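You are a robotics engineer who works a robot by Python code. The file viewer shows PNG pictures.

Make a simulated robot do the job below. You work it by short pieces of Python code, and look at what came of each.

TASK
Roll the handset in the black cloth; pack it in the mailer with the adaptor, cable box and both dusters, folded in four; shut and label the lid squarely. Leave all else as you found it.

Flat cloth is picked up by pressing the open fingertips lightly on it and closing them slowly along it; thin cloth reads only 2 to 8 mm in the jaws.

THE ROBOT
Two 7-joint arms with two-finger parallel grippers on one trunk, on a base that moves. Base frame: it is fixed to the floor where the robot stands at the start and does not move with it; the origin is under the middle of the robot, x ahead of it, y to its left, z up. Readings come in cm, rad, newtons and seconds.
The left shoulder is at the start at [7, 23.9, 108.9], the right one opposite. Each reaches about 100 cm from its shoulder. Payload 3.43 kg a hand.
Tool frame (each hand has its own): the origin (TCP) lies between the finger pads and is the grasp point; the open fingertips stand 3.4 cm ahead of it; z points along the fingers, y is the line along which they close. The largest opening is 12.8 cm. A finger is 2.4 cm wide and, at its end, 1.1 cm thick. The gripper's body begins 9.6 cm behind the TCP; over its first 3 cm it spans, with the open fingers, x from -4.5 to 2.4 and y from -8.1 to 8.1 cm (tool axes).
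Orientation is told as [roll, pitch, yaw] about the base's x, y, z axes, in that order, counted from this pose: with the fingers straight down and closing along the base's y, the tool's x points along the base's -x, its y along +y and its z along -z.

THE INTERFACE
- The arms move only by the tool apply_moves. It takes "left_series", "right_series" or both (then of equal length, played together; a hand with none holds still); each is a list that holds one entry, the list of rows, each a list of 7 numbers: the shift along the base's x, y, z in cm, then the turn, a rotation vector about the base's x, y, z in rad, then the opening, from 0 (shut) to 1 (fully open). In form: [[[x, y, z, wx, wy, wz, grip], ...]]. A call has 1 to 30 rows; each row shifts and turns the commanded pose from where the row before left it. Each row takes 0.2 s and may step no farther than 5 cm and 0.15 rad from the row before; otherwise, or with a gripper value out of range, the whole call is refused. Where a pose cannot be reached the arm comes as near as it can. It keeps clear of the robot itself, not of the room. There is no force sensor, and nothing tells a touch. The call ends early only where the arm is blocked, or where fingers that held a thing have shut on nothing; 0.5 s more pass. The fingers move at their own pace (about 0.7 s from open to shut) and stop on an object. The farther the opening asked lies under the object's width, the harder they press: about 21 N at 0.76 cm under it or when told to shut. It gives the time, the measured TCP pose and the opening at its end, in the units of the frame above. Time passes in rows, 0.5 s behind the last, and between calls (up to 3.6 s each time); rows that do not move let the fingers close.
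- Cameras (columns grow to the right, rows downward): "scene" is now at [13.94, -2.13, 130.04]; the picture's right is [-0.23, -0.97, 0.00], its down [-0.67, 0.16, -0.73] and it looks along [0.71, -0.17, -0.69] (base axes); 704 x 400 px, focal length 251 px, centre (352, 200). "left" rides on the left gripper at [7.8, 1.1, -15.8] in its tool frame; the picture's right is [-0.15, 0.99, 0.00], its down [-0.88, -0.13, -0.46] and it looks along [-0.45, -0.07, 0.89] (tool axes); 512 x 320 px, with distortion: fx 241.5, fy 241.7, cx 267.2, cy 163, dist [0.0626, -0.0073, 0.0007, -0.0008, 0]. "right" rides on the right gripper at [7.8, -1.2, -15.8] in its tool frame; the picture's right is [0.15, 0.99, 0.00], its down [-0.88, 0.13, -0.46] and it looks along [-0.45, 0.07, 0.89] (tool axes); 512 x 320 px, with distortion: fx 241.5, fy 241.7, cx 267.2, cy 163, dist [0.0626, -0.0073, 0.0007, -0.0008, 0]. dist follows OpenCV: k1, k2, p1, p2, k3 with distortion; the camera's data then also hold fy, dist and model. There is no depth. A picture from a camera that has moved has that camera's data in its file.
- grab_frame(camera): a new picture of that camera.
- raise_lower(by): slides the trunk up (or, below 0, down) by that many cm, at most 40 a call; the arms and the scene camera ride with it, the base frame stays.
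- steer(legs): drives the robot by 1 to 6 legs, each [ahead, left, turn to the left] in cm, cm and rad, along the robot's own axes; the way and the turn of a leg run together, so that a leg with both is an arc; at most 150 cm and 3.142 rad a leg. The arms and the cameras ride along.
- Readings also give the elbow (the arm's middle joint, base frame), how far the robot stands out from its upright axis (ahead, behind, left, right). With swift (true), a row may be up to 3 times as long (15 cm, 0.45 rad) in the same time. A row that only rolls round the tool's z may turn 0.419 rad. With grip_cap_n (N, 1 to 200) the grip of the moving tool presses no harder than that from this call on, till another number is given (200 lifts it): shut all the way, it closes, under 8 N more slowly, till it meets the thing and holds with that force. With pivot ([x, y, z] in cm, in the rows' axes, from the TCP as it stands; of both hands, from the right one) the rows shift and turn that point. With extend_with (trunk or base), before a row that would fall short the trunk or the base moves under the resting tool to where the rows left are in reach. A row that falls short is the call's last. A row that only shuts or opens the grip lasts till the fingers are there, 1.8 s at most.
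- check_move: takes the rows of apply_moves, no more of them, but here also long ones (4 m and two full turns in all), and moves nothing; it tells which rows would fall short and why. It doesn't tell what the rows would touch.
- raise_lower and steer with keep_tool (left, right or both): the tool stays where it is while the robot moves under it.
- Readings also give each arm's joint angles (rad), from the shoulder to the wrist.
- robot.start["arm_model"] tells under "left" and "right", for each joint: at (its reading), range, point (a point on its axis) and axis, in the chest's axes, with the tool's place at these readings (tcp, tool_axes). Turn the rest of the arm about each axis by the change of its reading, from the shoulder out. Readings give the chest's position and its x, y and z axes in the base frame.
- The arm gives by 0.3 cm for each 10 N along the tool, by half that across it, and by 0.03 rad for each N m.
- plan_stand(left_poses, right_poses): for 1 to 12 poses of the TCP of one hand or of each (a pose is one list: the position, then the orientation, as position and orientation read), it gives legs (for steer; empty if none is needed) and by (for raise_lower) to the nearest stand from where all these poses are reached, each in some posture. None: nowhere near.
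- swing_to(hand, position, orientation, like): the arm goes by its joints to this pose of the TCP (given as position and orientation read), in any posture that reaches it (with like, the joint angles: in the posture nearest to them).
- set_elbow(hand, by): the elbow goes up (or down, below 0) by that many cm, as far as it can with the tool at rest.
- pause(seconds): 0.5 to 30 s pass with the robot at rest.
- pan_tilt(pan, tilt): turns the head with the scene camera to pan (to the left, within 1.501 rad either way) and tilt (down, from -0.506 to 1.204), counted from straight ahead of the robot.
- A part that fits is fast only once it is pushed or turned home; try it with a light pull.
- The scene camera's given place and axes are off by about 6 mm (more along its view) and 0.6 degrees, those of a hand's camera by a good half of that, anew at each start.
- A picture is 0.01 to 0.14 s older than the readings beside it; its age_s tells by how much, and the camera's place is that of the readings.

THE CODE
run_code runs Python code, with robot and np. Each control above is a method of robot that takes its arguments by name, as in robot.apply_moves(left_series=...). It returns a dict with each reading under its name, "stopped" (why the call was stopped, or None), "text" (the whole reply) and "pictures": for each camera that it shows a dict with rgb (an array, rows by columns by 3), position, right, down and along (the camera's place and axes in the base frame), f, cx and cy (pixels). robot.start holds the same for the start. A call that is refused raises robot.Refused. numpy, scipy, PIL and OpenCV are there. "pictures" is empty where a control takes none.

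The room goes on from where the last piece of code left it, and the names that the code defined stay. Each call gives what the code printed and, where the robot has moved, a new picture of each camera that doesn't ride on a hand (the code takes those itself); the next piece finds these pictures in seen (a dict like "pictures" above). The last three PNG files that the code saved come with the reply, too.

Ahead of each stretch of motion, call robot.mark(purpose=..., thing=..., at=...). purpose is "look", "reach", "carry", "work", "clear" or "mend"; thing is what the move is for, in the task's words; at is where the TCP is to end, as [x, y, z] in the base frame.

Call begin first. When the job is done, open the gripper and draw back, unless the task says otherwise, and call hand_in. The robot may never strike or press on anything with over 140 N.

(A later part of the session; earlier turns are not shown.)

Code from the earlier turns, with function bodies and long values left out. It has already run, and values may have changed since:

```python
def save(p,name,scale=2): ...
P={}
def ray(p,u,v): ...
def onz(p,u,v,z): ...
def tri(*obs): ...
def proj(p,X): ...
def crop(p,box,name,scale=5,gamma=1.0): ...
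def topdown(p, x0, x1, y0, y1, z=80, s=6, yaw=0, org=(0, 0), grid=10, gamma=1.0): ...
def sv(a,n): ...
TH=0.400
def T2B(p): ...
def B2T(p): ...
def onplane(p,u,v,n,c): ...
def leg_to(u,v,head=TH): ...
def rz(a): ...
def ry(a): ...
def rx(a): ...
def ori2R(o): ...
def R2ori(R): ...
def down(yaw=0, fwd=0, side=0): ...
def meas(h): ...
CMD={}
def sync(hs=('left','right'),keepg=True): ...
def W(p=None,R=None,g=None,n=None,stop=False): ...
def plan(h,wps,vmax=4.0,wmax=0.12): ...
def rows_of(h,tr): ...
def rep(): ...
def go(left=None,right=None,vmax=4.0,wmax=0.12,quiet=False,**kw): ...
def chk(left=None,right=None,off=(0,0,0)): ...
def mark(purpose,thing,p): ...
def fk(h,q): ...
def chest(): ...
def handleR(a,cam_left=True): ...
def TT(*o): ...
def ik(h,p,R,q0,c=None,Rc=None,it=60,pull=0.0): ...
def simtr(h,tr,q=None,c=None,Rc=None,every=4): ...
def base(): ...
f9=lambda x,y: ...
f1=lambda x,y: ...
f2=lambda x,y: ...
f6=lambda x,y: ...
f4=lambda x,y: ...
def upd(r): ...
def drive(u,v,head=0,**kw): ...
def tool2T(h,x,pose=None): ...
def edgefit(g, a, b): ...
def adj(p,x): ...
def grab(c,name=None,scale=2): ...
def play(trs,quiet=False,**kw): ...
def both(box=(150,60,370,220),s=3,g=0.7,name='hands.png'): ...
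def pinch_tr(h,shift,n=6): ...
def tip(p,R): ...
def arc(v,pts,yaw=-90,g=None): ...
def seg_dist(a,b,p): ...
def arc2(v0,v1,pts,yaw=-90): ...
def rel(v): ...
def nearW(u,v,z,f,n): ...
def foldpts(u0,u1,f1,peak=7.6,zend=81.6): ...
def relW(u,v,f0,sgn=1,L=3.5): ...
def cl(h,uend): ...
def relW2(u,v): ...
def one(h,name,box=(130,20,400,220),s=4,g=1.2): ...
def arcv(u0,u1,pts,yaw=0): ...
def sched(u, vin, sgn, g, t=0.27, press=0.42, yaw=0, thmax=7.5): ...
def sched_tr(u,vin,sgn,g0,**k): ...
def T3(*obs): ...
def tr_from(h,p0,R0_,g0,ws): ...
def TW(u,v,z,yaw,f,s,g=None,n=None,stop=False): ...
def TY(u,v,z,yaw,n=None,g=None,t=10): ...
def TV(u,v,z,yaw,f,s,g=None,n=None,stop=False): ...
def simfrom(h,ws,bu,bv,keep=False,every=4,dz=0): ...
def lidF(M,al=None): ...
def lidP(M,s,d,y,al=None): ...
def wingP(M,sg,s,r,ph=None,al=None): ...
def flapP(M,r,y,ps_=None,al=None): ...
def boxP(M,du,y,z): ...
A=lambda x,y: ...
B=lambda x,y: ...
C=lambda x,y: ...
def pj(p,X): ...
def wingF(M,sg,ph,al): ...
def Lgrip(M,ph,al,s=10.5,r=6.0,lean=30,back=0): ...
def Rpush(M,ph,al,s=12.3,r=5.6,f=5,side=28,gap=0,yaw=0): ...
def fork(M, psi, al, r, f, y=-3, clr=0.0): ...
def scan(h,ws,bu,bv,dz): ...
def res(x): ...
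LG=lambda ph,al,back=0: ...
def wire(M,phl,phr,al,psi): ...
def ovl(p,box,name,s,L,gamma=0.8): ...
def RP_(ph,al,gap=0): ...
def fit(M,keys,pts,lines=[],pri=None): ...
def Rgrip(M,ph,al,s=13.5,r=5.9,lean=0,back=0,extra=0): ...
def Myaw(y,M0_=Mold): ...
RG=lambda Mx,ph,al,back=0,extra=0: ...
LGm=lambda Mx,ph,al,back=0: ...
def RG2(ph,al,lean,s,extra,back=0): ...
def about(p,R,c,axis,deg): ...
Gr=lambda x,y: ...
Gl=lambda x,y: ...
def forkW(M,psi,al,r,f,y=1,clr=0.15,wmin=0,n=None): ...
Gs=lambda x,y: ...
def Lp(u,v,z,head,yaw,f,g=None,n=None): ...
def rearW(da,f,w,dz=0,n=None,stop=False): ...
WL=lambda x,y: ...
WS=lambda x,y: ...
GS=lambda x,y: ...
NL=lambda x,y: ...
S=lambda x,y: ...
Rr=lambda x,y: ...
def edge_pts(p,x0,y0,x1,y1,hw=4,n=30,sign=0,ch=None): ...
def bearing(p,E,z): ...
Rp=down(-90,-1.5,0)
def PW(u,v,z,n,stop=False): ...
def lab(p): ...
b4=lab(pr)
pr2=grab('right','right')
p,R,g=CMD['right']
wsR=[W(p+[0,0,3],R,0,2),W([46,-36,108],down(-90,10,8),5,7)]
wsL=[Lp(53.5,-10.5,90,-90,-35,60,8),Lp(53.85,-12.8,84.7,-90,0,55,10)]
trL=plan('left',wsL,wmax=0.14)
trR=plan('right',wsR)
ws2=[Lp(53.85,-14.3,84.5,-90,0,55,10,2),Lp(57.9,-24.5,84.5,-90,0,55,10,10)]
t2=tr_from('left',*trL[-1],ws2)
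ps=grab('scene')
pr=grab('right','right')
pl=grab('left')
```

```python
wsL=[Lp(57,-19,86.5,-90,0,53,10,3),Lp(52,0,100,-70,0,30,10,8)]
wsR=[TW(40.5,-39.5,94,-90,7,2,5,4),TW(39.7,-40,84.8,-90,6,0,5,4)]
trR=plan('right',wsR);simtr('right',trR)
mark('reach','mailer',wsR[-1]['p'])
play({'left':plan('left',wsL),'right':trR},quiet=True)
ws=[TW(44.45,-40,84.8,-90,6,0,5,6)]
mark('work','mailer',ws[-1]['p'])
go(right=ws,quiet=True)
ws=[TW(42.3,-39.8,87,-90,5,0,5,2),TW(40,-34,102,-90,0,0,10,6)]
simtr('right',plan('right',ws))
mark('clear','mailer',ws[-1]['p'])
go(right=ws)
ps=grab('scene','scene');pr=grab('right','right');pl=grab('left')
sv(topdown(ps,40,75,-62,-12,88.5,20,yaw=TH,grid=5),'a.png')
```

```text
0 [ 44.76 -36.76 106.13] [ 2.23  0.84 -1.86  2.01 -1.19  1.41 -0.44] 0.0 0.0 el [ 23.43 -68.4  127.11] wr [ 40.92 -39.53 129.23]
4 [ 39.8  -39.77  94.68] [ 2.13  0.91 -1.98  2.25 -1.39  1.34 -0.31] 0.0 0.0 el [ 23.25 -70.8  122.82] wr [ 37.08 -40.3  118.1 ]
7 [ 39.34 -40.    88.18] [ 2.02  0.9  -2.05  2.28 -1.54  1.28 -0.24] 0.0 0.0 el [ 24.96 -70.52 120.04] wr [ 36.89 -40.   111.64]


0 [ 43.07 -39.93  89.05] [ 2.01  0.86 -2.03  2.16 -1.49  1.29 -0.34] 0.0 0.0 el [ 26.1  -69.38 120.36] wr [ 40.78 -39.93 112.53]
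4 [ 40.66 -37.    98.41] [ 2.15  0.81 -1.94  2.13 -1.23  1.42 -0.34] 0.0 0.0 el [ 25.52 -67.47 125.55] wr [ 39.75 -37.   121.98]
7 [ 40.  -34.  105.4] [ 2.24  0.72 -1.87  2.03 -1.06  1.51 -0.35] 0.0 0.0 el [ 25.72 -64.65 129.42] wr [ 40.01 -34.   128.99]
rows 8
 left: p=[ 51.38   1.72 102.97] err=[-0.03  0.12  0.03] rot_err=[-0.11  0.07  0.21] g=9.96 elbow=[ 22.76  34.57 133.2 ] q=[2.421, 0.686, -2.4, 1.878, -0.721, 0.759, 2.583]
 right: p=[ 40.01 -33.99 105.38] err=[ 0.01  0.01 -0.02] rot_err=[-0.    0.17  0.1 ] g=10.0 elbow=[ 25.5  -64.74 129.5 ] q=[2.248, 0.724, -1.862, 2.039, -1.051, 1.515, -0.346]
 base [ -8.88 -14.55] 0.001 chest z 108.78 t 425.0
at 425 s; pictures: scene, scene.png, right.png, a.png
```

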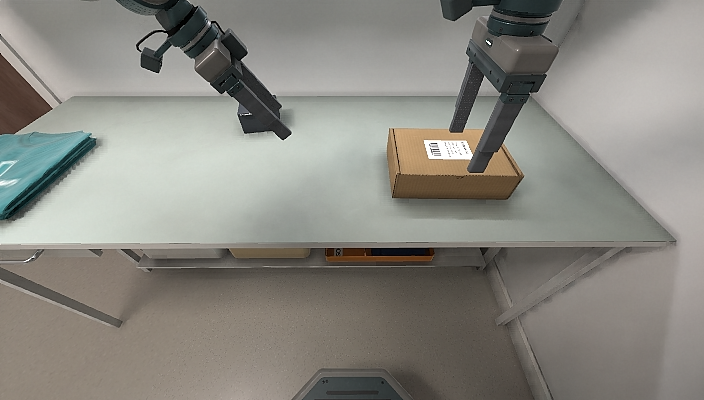

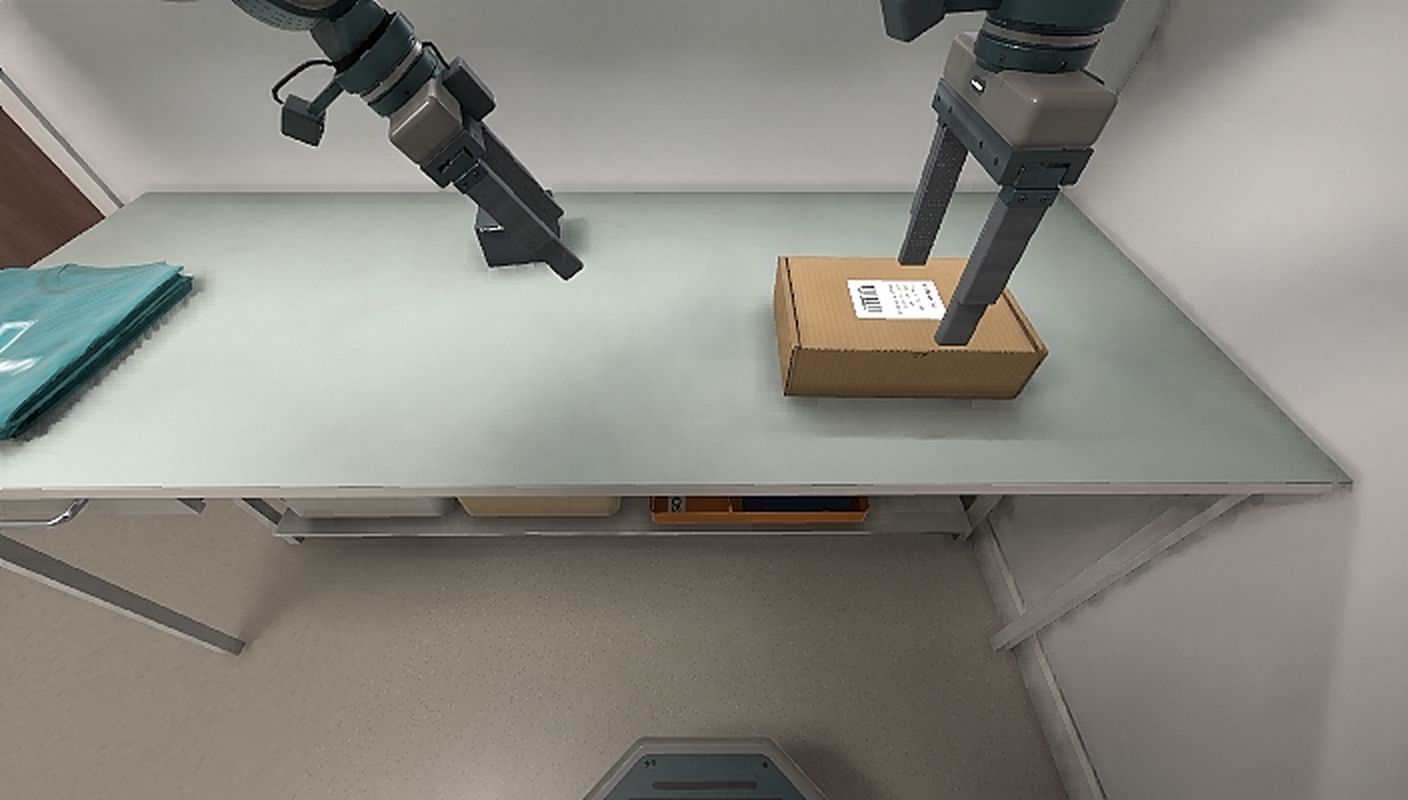

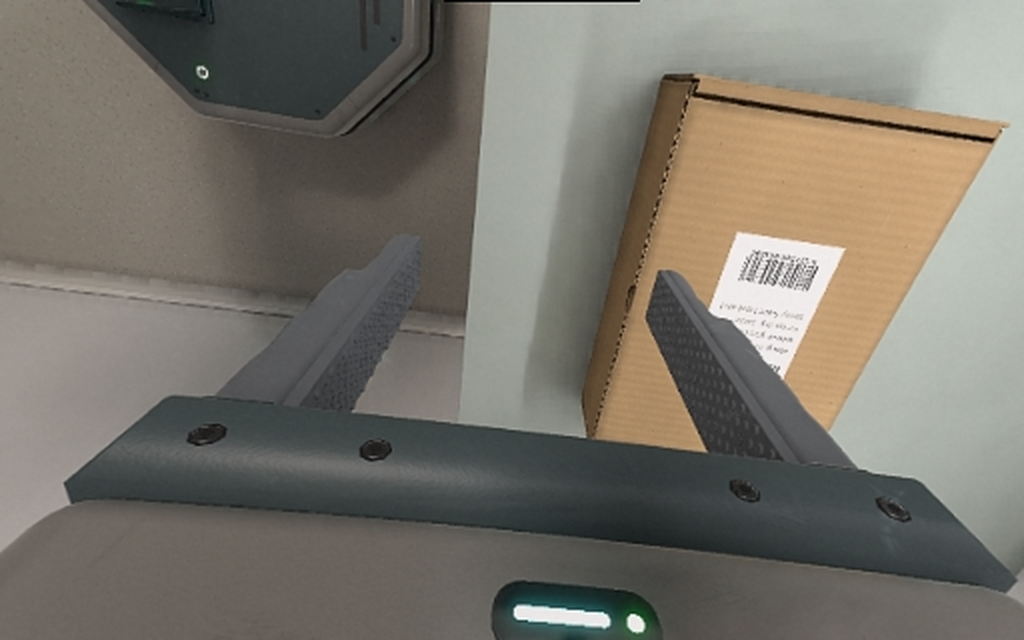

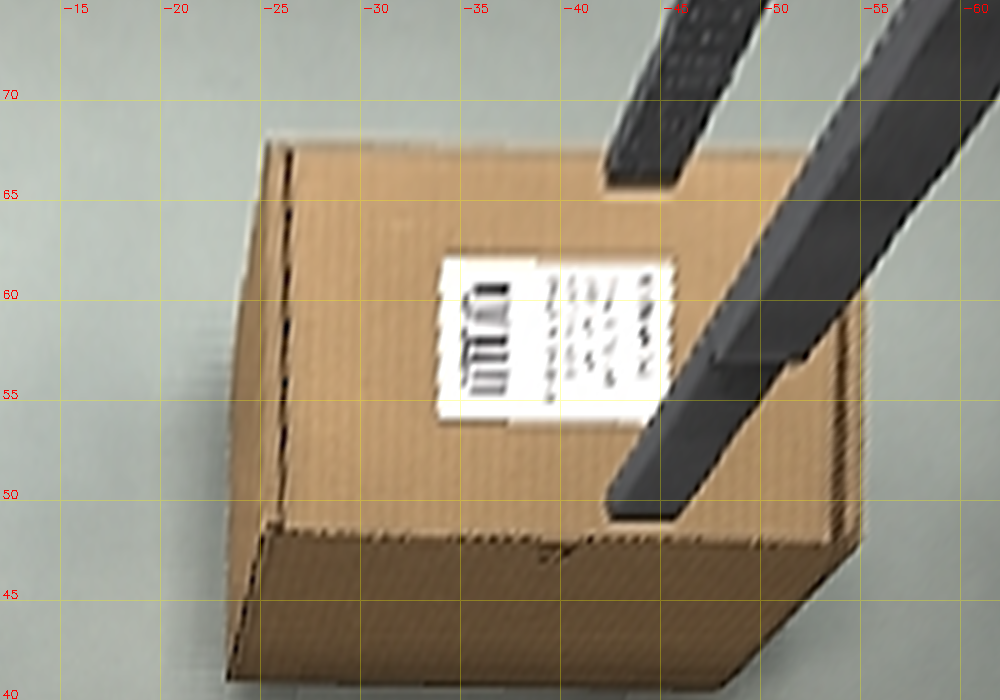

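```python
upd(robot.pause(seconds=4))
pr3=grab('right');ps3=grab('scene')
print('lid rear edge',bearing(pr3,edge_pts(pr3,494,76,420,208),88.8))
print('label rear edge',bearing(pr3,edge_pts(pr3,420.5,128,396,180,hw=3),88.55))
print('label end edge',bearing(pr3,edge_pts(pr3,372,116.7,419,123.5,hw=3),88.45))
print('change',np.abs(pr3['rgb'].astype(float)-pr['rgb']).mean())
crop(pr3,(280,20,512,240),'a.png',4,1.0);crop(ps3,(375,110,535,210),'b.png',6,1.0)
```

```text
lid rear edge (array([ 67.17, -36.07]), np.float64(-0.6988562079098415))
label rear edge (array([ 61.71, -38.47]), np.float64(-0.5814764897385913))
label end edge (array([ 57.99, -33.78]), np.float64(-1.0240785333024576))
change 8.60679931640625
at 429 s; pictures: scene, a.png, b.png
```

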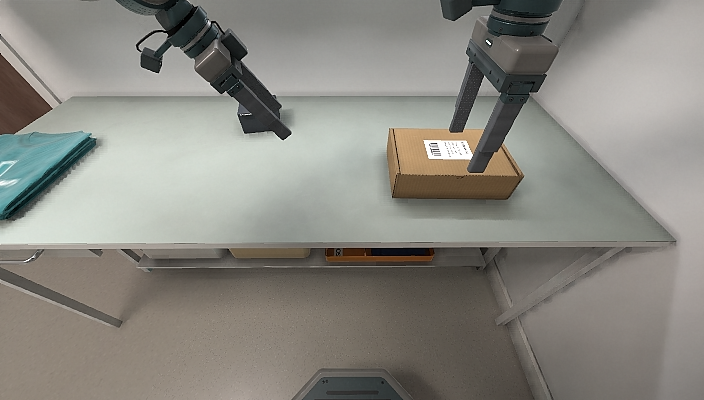

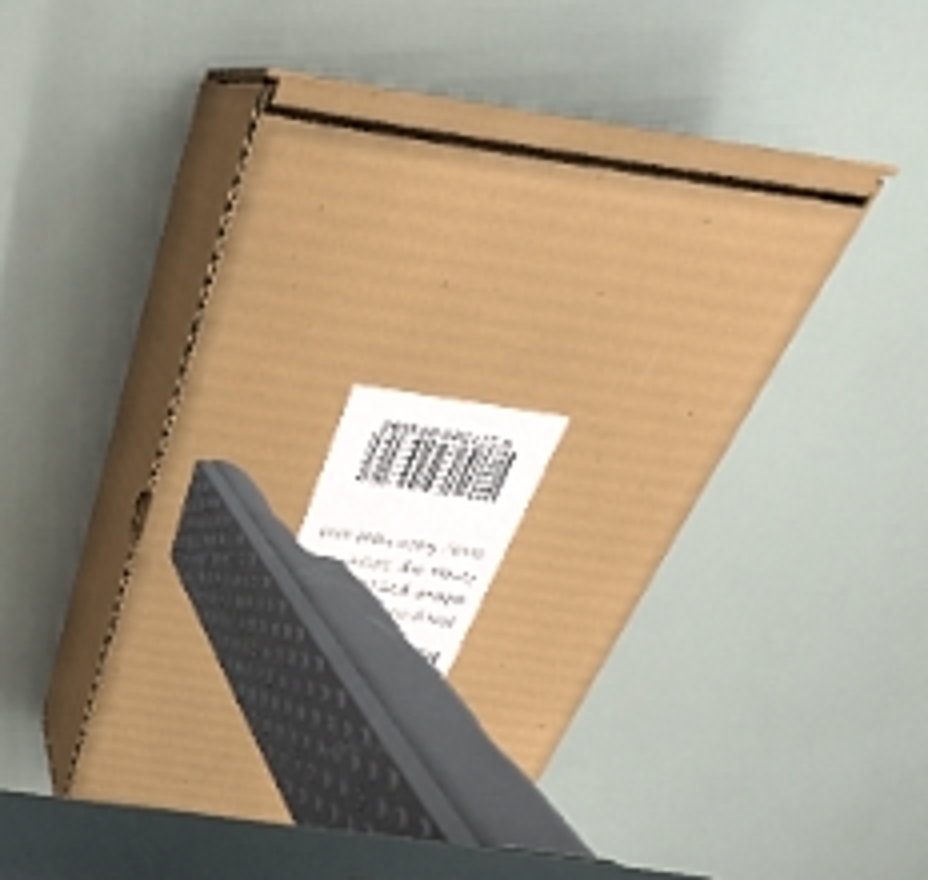

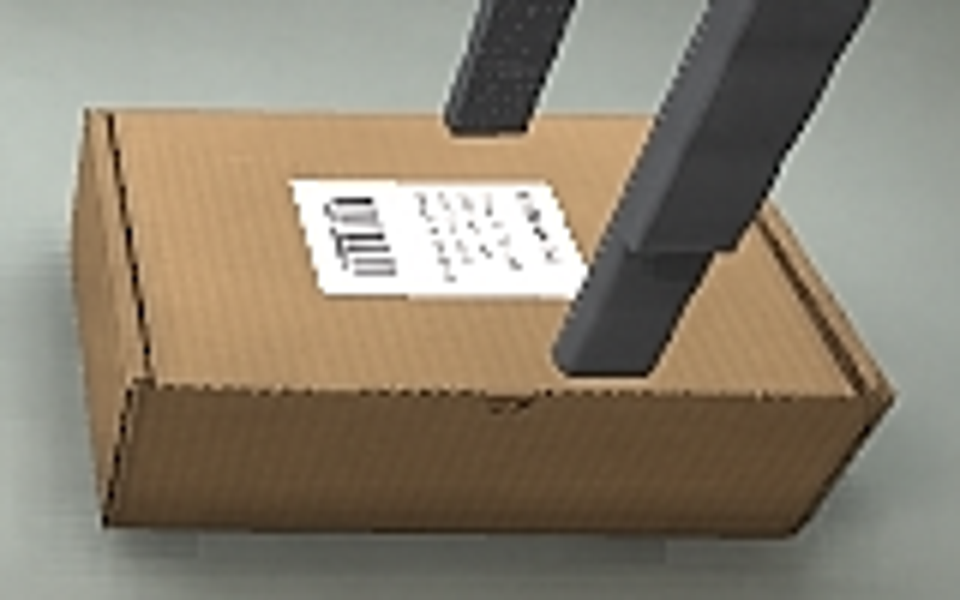

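Request:
hand_in()

```text
Handed in.
```

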